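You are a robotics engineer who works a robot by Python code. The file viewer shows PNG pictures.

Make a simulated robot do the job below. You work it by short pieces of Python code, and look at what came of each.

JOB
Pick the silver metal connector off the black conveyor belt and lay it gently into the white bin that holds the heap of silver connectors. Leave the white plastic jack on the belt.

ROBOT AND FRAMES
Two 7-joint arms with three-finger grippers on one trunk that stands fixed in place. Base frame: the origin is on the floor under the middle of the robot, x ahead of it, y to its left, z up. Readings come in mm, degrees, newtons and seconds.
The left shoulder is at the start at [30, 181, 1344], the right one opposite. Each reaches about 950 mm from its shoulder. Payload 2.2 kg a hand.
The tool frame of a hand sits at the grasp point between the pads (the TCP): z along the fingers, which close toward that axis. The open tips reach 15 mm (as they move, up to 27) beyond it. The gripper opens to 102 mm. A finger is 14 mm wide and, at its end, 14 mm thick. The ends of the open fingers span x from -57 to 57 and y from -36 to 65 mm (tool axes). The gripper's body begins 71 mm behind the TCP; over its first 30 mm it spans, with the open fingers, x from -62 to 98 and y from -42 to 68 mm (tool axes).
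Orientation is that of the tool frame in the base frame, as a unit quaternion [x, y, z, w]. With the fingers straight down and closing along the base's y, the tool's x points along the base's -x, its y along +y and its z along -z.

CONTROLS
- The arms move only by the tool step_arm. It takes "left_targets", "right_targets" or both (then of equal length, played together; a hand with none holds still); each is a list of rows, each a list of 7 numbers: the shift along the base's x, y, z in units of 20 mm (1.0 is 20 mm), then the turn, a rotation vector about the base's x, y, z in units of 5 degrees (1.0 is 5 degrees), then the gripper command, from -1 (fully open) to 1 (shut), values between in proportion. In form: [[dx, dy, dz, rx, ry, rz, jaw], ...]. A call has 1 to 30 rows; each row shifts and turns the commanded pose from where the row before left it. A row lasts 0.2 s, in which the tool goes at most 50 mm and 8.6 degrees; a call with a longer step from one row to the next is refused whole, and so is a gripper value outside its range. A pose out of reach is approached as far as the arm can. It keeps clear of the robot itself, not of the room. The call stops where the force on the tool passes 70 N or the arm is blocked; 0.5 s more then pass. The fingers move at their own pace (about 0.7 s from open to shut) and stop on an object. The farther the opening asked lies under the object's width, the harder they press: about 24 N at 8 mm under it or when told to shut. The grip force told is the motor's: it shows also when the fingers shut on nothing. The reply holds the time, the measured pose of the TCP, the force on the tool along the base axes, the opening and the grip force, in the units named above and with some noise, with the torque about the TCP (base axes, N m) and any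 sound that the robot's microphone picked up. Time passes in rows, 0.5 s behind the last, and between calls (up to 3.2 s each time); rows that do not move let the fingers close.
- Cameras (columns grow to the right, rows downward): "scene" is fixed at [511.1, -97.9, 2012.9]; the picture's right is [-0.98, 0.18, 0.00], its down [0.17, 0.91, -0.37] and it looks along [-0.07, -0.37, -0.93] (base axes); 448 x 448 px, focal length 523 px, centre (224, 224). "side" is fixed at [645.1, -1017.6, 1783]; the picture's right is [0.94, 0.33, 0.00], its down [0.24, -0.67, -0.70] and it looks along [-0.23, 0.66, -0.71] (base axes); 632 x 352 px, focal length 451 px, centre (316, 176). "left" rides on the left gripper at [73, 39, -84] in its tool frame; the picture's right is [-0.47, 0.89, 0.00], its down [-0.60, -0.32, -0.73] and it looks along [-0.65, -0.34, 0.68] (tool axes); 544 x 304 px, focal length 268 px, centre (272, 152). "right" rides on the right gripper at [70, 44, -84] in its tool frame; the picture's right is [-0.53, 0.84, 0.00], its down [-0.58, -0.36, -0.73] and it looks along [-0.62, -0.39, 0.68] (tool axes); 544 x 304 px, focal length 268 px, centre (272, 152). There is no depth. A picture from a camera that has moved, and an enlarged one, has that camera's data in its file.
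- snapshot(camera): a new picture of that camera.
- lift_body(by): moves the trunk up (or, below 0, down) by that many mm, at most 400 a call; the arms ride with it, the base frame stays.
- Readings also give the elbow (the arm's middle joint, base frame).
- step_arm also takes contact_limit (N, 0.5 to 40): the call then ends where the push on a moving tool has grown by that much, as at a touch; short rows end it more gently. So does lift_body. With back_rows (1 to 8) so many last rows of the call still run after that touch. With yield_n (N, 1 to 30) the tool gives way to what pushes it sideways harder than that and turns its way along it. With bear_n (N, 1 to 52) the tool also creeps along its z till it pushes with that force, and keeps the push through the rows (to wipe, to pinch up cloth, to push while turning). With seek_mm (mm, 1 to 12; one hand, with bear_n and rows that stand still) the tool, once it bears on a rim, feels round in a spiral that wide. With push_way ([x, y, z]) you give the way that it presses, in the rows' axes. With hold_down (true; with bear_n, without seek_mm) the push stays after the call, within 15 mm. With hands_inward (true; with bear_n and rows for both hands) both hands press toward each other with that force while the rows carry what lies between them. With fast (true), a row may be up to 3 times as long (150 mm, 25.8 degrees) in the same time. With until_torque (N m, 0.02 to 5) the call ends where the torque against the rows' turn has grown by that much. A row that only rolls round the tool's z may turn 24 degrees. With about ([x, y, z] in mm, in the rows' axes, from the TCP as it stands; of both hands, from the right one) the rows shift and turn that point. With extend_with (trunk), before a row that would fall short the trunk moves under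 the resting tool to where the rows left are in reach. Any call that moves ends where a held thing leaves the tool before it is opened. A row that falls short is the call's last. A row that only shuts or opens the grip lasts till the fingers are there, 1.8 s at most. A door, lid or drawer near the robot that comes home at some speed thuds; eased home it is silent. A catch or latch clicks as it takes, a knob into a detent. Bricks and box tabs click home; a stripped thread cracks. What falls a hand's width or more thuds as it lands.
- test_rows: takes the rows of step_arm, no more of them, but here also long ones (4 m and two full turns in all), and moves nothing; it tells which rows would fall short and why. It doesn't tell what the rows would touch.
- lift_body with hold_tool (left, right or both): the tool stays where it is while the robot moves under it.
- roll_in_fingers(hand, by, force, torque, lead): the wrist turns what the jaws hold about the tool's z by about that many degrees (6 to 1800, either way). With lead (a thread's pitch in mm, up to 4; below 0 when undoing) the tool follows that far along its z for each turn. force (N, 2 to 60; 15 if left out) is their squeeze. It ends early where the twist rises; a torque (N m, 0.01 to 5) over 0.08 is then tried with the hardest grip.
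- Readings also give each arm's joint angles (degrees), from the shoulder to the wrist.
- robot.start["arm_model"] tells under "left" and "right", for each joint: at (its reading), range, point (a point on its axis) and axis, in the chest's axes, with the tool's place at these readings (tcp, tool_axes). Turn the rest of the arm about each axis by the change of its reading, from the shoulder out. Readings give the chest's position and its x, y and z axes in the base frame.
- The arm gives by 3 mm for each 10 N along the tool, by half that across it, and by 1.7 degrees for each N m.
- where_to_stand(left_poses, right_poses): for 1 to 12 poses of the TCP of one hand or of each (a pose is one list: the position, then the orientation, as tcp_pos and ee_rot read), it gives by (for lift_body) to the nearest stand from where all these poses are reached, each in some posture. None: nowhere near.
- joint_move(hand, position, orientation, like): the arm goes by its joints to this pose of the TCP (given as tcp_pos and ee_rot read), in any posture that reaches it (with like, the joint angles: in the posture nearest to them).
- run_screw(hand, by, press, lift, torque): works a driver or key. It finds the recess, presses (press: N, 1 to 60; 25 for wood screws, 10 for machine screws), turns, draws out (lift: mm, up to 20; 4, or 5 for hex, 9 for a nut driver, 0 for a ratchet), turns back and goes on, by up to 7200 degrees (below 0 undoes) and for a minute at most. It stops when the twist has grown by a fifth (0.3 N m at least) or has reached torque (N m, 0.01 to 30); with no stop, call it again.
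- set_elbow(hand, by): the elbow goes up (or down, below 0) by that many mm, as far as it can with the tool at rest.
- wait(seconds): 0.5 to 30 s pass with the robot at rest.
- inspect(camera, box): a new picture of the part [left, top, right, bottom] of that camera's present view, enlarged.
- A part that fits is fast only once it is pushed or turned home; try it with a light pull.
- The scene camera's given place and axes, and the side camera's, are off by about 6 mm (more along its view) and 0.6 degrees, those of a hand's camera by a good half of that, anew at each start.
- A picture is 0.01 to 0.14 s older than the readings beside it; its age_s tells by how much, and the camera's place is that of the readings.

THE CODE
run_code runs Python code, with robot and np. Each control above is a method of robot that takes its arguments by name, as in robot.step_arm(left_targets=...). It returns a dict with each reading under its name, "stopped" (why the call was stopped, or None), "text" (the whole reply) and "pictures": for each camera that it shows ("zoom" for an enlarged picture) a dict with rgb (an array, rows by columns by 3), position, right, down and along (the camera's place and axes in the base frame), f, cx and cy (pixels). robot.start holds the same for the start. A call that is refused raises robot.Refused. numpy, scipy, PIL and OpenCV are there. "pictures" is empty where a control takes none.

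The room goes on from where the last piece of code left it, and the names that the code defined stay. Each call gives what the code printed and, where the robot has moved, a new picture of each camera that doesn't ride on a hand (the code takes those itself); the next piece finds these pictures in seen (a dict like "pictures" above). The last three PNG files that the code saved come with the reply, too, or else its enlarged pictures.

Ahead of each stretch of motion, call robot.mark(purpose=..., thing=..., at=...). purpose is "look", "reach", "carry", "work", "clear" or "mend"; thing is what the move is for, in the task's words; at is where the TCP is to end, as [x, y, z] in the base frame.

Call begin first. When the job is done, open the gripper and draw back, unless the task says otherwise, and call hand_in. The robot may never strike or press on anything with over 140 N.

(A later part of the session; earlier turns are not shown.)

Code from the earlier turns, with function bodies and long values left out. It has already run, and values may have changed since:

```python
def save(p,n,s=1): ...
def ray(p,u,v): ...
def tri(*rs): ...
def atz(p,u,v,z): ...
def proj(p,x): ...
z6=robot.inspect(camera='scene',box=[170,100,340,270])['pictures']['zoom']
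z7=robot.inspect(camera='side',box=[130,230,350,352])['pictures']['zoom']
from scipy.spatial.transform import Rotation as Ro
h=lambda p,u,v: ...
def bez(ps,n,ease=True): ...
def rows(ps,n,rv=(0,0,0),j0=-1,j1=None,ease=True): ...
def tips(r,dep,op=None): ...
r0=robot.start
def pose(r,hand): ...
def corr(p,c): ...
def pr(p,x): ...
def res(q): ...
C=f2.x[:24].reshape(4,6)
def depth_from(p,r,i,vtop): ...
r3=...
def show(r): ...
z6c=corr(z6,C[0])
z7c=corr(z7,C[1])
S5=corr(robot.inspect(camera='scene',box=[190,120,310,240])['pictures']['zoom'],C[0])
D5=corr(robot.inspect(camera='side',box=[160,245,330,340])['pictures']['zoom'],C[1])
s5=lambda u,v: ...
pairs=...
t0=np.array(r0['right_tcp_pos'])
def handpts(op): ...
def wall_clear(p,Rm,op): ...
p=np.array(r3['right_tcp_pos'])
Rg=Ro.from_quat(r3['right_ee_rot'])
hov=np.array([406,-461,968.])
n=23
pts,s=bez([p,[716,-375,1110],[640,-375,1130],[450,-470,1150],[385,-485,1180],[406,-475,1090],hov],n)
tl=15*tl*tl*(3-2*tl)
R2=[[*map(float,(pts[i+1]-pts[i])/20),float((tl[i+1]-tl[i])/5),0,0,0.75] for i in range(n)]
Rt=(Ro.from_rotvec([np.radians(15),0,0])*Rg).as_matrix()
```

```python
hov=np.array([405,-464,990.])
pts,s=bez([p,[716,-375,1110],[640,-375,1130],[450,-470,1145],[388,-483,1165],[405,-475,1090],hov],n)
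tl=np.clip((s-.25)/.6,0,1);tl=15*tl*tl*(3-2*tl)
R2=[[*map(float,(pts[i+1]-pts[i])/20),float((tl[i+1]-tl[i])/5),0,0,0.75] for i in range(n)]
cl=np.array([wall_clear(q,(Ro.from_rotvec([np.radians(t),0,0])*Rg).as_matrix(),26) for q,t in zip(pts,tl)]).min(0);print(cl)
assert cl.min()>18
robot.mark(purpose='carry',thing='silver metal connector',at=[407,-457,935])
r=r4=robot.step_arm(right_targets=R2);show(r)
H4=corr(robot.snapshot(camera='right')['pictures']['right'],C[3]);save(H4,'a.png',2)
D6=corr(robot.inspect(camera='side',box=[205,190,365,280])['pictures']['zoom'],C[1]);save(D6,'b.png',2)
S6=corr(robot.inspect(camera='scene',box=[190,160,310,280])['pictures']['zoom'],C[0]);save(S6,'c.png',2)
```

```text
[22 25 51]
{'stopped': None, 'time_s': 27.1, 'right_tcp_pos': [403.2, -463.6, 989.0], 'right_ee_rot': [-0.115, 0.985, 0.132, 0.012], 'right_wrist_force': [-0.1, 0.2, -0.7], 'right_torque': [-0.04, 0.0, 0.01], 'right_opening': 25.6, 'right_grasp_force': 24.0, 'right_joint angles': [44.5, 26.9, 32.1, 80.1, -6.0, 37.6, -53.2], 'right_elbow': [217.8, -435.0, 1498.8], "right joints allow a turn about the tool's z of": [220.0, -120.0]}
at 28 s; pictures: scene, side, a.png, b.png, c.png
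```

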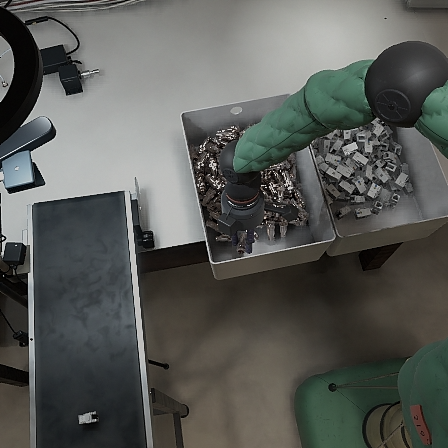

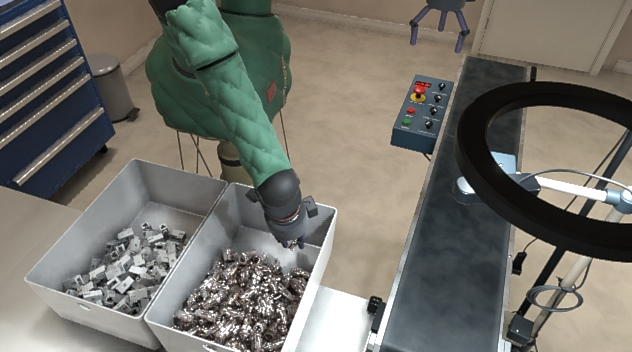

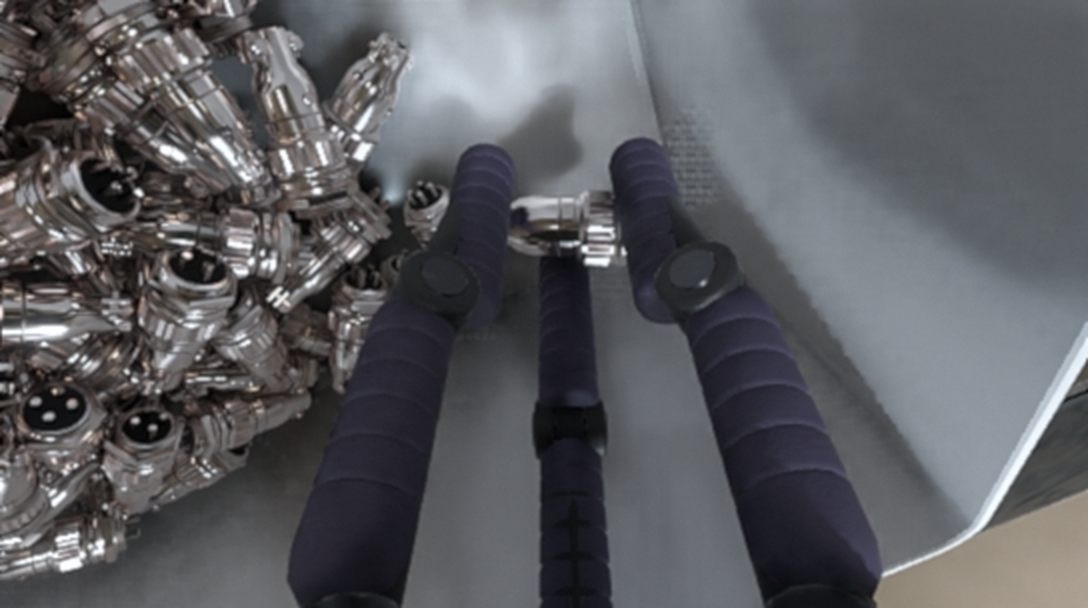

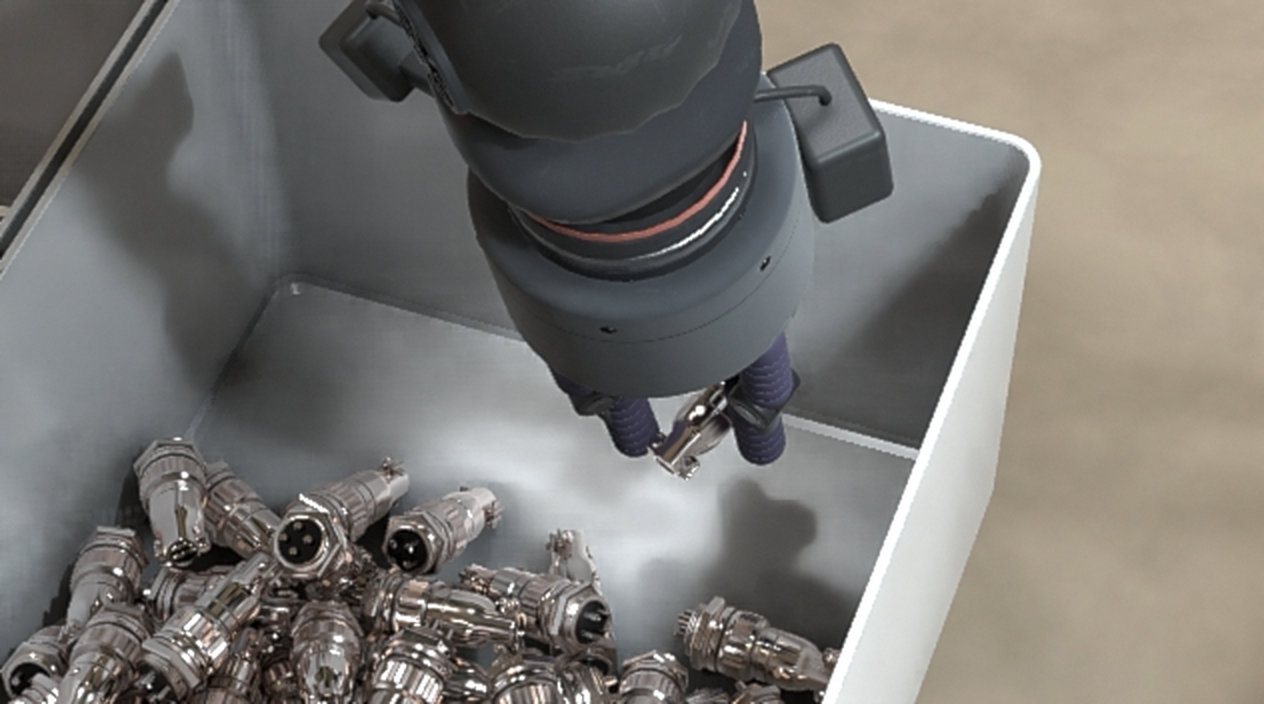

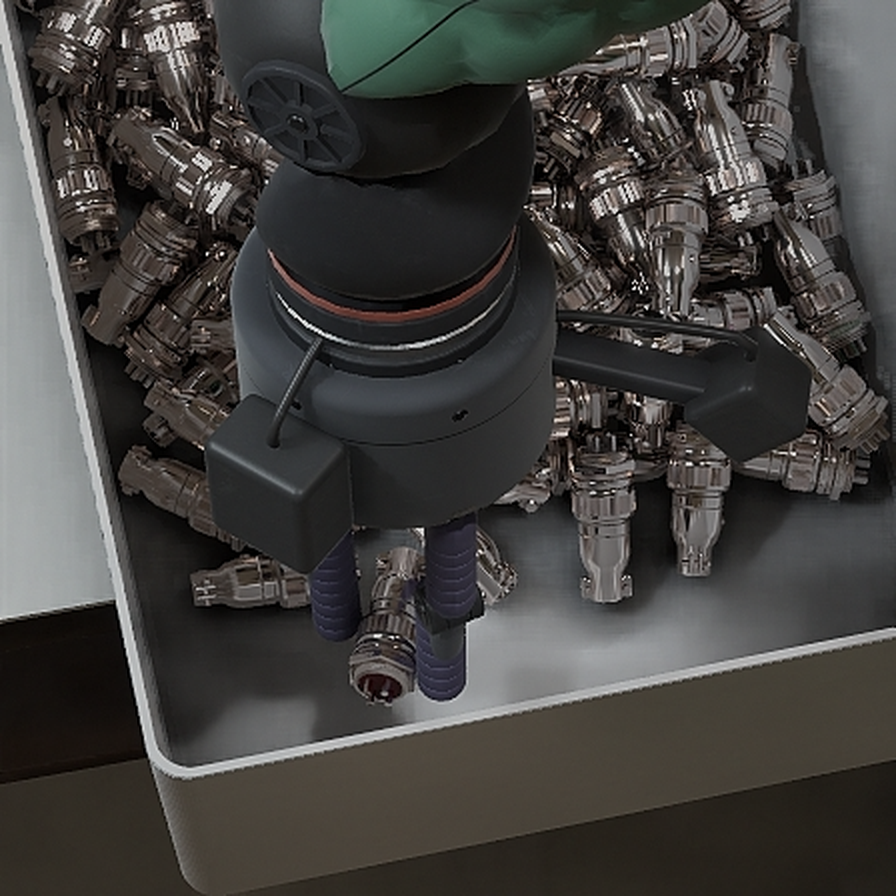

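```python
T=tips(r4,23,27)
print([t.round(1) for t in T])
print('thumb',tri(h(S6,334,620),h(D6,762,443)))
print('A pins',tri(h(H4,426,190),h(D6,682,620)))
print('w1 tail',tri(h(H4,388,50),h(D6,567,540)),tri(h(H4,388,50),h(S6,500,585)))
print('rim corner',tri(h(H4,978,530),h(D6,1030,147),h(S6,168,768)))
print('box top',tri(h(S6,205,445),h(D6,885,138)),tri(h(S6,305,493),h(D6,834,44)),'bottom',tri(h(S6,212,525),h(D6,892,190)))
for z in (900,904,908):
    print(z,'foot H',atz(H4,641/2,0,z),atz(H4,659/2,135/2,z),'D',atz(D6,790/2,414/2,z),atz(D6,918/2,448/2,z))
    print(z,'foot in H',atz(H4,630/2,20/2,z),'D',atz(D6,790/2,423/2,z))
print('rim inner',atz(S6,118/2,550/2,1047),atz(S6,400/2,727/2,1047))
```

```text
[array([ 388.1, -471.1,  963.2]), array([ 398.3, -438.3,  972.1]), array([ 422.7, -463.2,  965.1])]
thumb (array([ 425.2, -461.8,  964.7]), [0.0, 0.0])
A pins (array([ 411.7, -494. ,  914.3]), [0.4, 0.4])
w1 tail (array([ 369.2, -481.6,  915.5]), [2.0, 2.0]) (array([ 369.4, -483.3,  907.6]), [0.5, 0.5])
rim corner (array([ 481.6, -400.2, 1047.7]), [1.8, 0.4, 1.5])
box top (array([ 460.3, -463. , 1111. ]), [0.3, 0.3]) (array([ 439.2, -443. , 1117.5]), [0.7, 0.7]) bottom (array([ 460.1, -453.5, 1079.9]), [0.4, 0.4])
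900 foot H [ 390.3 -405.2  900. ] [ 438.9 -408.4  900. ] D [ 412.1 -405.2  900. ] [ 453.2 -404.   900. ]
900 foot in H [ 394.6 -410.   900. ] D [ 413.3 -408.4  900. ]
904 foot H [ 388.9 -406.5  904. ] [ 436.3 -409.6  904. ] D [ 413.2 -408.   904. ] [ 454.  -406.7  904. ]
904 foot in H [ 393.  -411.2  904. ] D [ 414.4 -411.1  904. ]
908 foot H [ 387.4 -407.8  908. ] [ 433.8 -410.9  908. ] D [ 414.2 -410.7  908. ] [ 454.9 -409.5  908. ]
908 foot in H [ 391.5 -412.4  908. ] D [ 415.4 -413.9  908. ]
rim inner [ 484.4 -463.6 1047. ] [ 421.  -401.3 1047. ]
at 28 s; pictures: none, as the robot has not moved
```

```python
p=np.array(r4['right_tcp_pos'])
R3=rows([p,[406.5,-458.5,965],[406.5,-457.5,944]],9,j0=0.75,ease=False)+[[0,0,-d/20,0,0,0,0.75] for d in (3,2,1.5,1.2,1,1,1,1,1)]
robot.mark(purpose='carry',thing='silver metal connector',at=[406.5,-457.5,935])
r=r5=robot.step_arm(right_targets=R3,contact_limit=2.5);show(r)
def views():
    global Hn,Dn,Sn
    Hn=corr(robot.inspect(camera='right',box=[130,30,430,198])['pictures']['zoom'],C[3]);save(Hn,'a.png',2)
    Dn=corr(robot.inspect(camera='side',box=[240,230,340,286])['pictures']['zoom'],C[1]);save(Dn,'b.png',2)
    Sn=corr(robot.inspect(camera='scene',box=[200,190,290,280])['pictures']['zoom'],C[0]);save(Sn,'c.png',2)
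views()
```

```text
{'stopped': "stopped in row 15 (right hand): the force on the tool changed by as much as was asked; the commanded pose now lies on the row's line, as far along as the tool got", 'time_s': 32.2, 'right_tcp_pos': [406.3, -456.6, 937.1], 'right_ee_rot': [-0.115, 0.985, 0.132, 0.012], 'right_wrist_force': [-0.6, -0.2, -0.5], 'right_torque': [0.0, 0.0, 0.03], 'right_opening': 25.6, 'right_grasp_force': 24.0, 'right_joint angles': [45.1, 33.8, 33.1, 75.9, -6.5, 34.0, -53.2], 'right_elbow': [237.3, -442.2, 1457.7], "right joints allow a turn about the tool's z of": [220.0, -120.0], 'stopped in row 15 (right hand)': "the force on the tool changed by as much as was asked; the commanded pose now lies on the row's line, as far along as the tool got"}
at 33 s; pictures: scene, side, a.png, b.png, c.png
```

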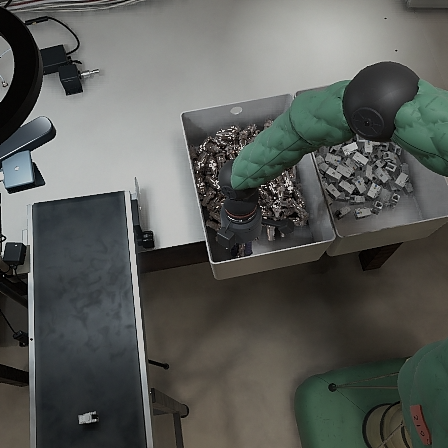

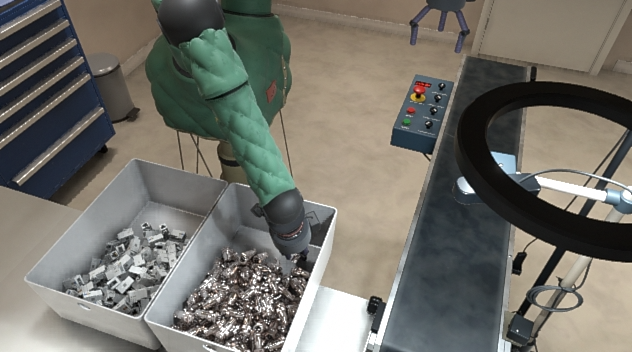

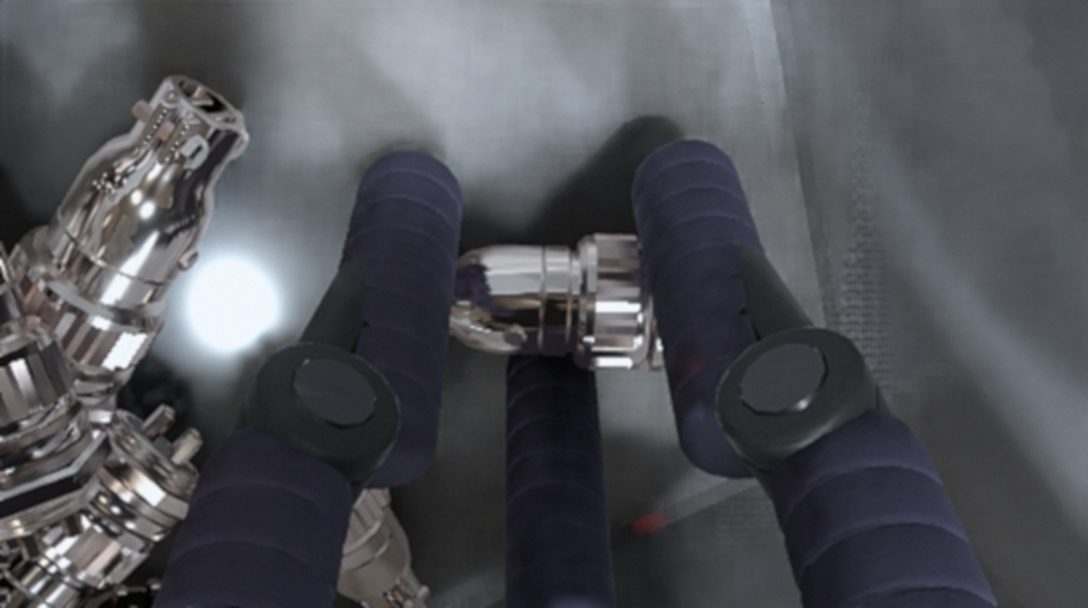

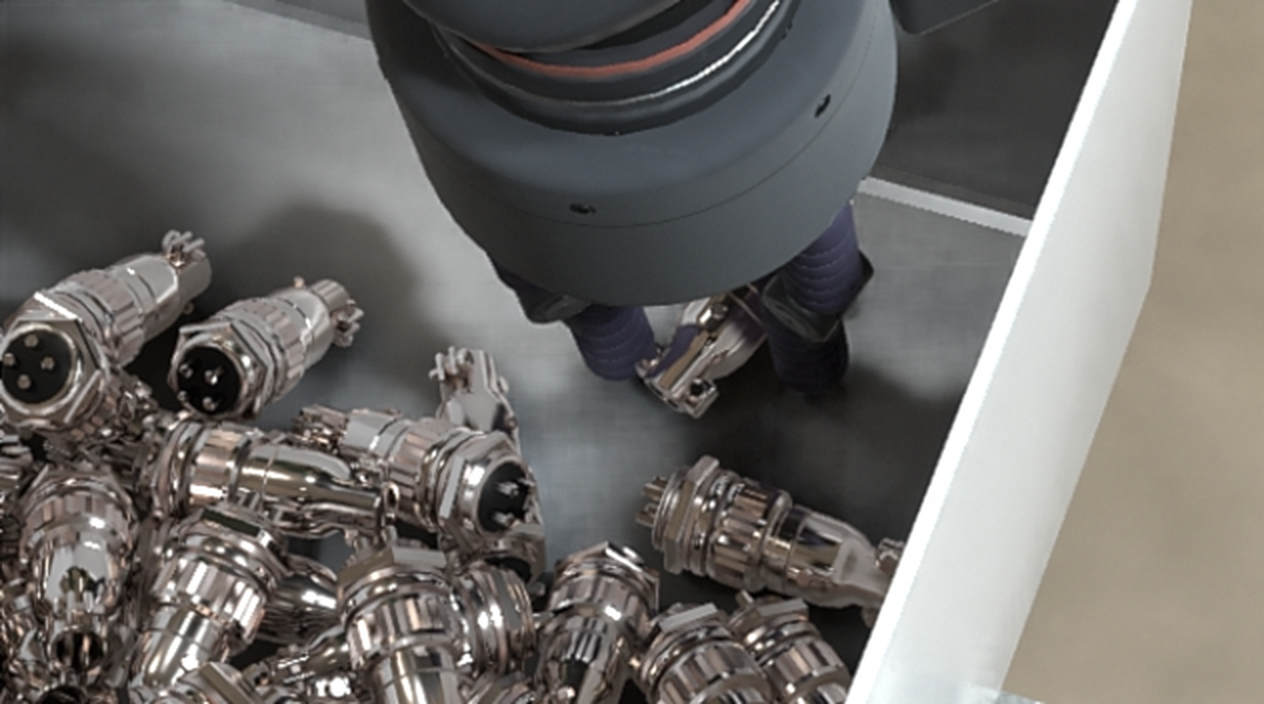

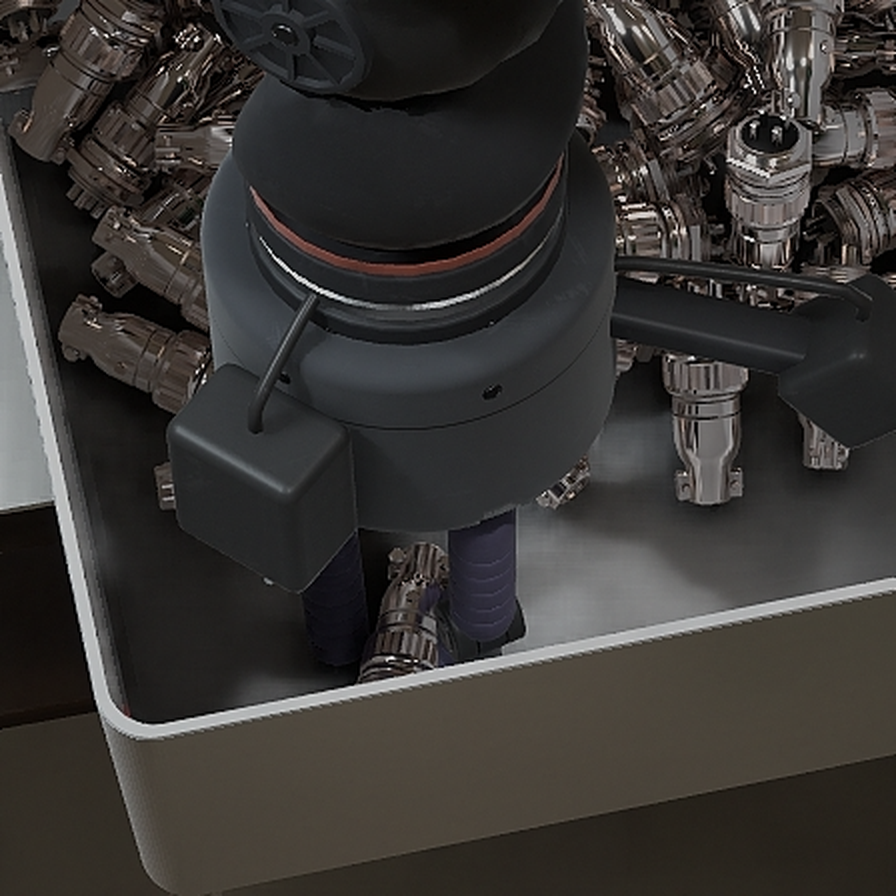

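```python
end=np.array([395,-500,1160.])
robot.mark(purpose='clear',thing='silver metal connector',at=end.tolist())
p=np.array(r5['right_tcp_pos'])+[0,0,0.8]
R4=[[0,0,0,0,0,0,0.48],[0,0,0.015,0,0,0,0.38],[0,0,0.025,0,0,0,0.23],[0,0,0,0,0,0,0.23],[0,0,0,0,0,0,0.23]]
pts,s=bez([p,p+[0,-13,50],[398,-495,1080],end],13)
for i in range(13):
    j=0.23-1.23*np.clip((pts[i+1][2]-1080)/80,0,1)
    R4.append([*map(float,(pts[i+1]-pts[i])/20),0,0,0,float(max(j,-1))])
    c=wall_clear(pts[i+1],Rt,51*(1-j));assert min(c)>6,(i,c)
r=r6=robot.step_arm(right_targets=R4);show(r)
save(robot.inspect(camera='side',box=[240,230,340,286])['pictures']['zoom'],'a.png',2)
save(robot.inspect(camera='scene',box=[170,100,340,270])['pictures']['zoom'],'b.png',2)
```

```text
{'stopped': None, 'time_s': 37.9, 'right_tcp_pos': [397.0, -501.1, 1160.3], 'right_ee_rot': [-0.116, 0.985, 0.128, 0.016], 'right_wrist_force': [-0.2, 0.7, 0.3], 'right_torque': [0.02, 0.0, 0.01], 'right_opening': 99.4, 'right_grasp_force': 0.1, 'right_joint angles': [43.1, 11.8, 24.5, 84.5, -4.5, 55.4, -54.1], 'right_elbow': [160.7, -403.8, 1593.0], "right joints allow a turn about the tool's z of": [220.0, -110.0]}
at 38 s; pictures: scene, side, a.png, b.png
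```

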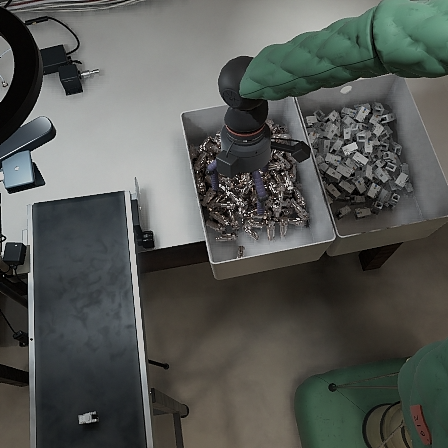

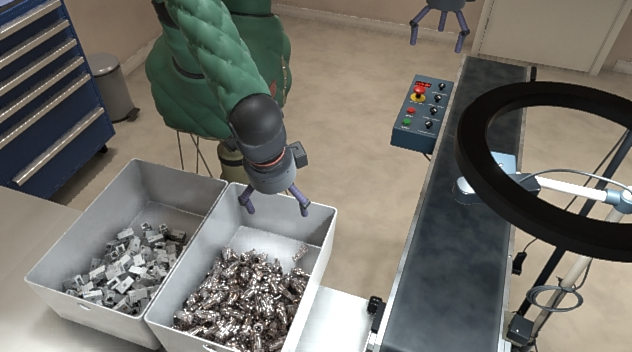

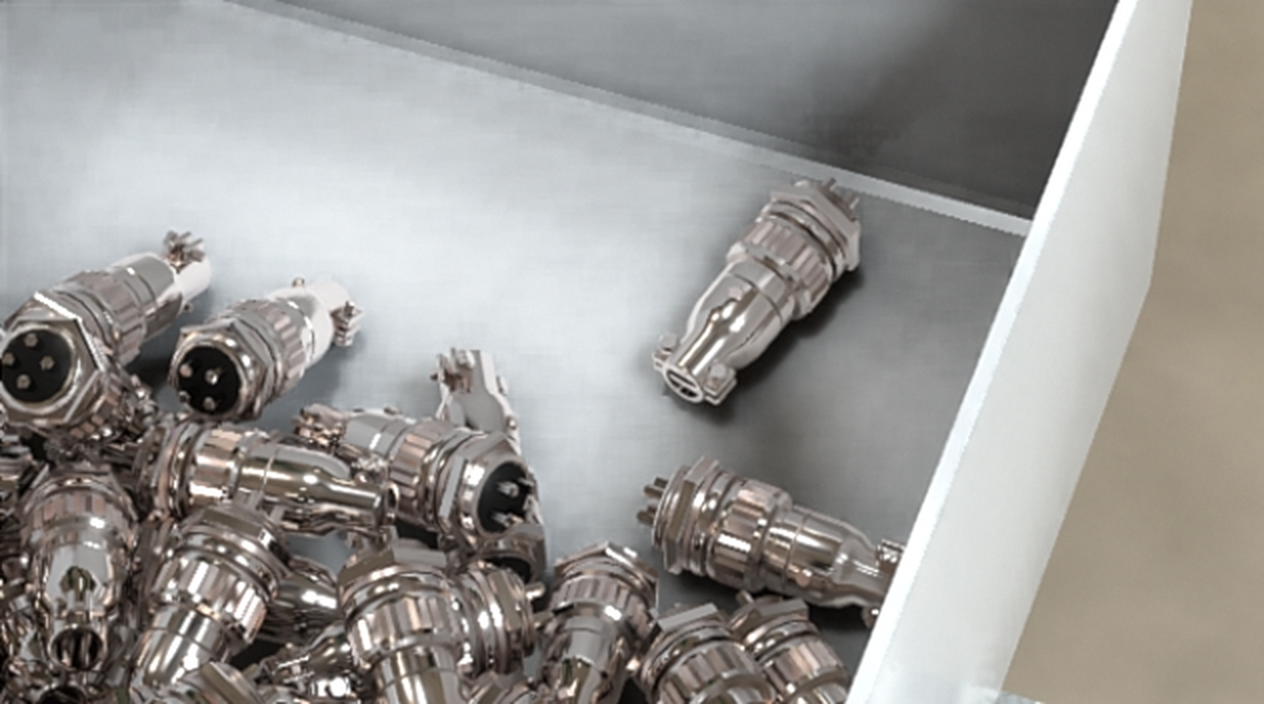

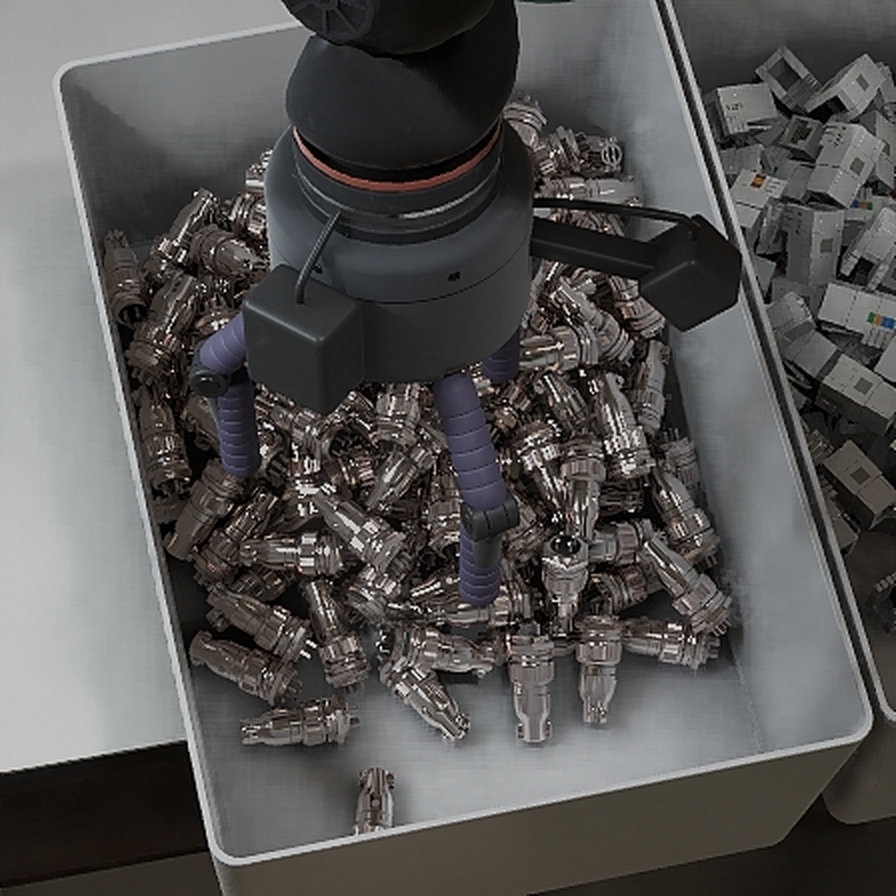

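Request:
hand_in()

```text
Handed in.
```

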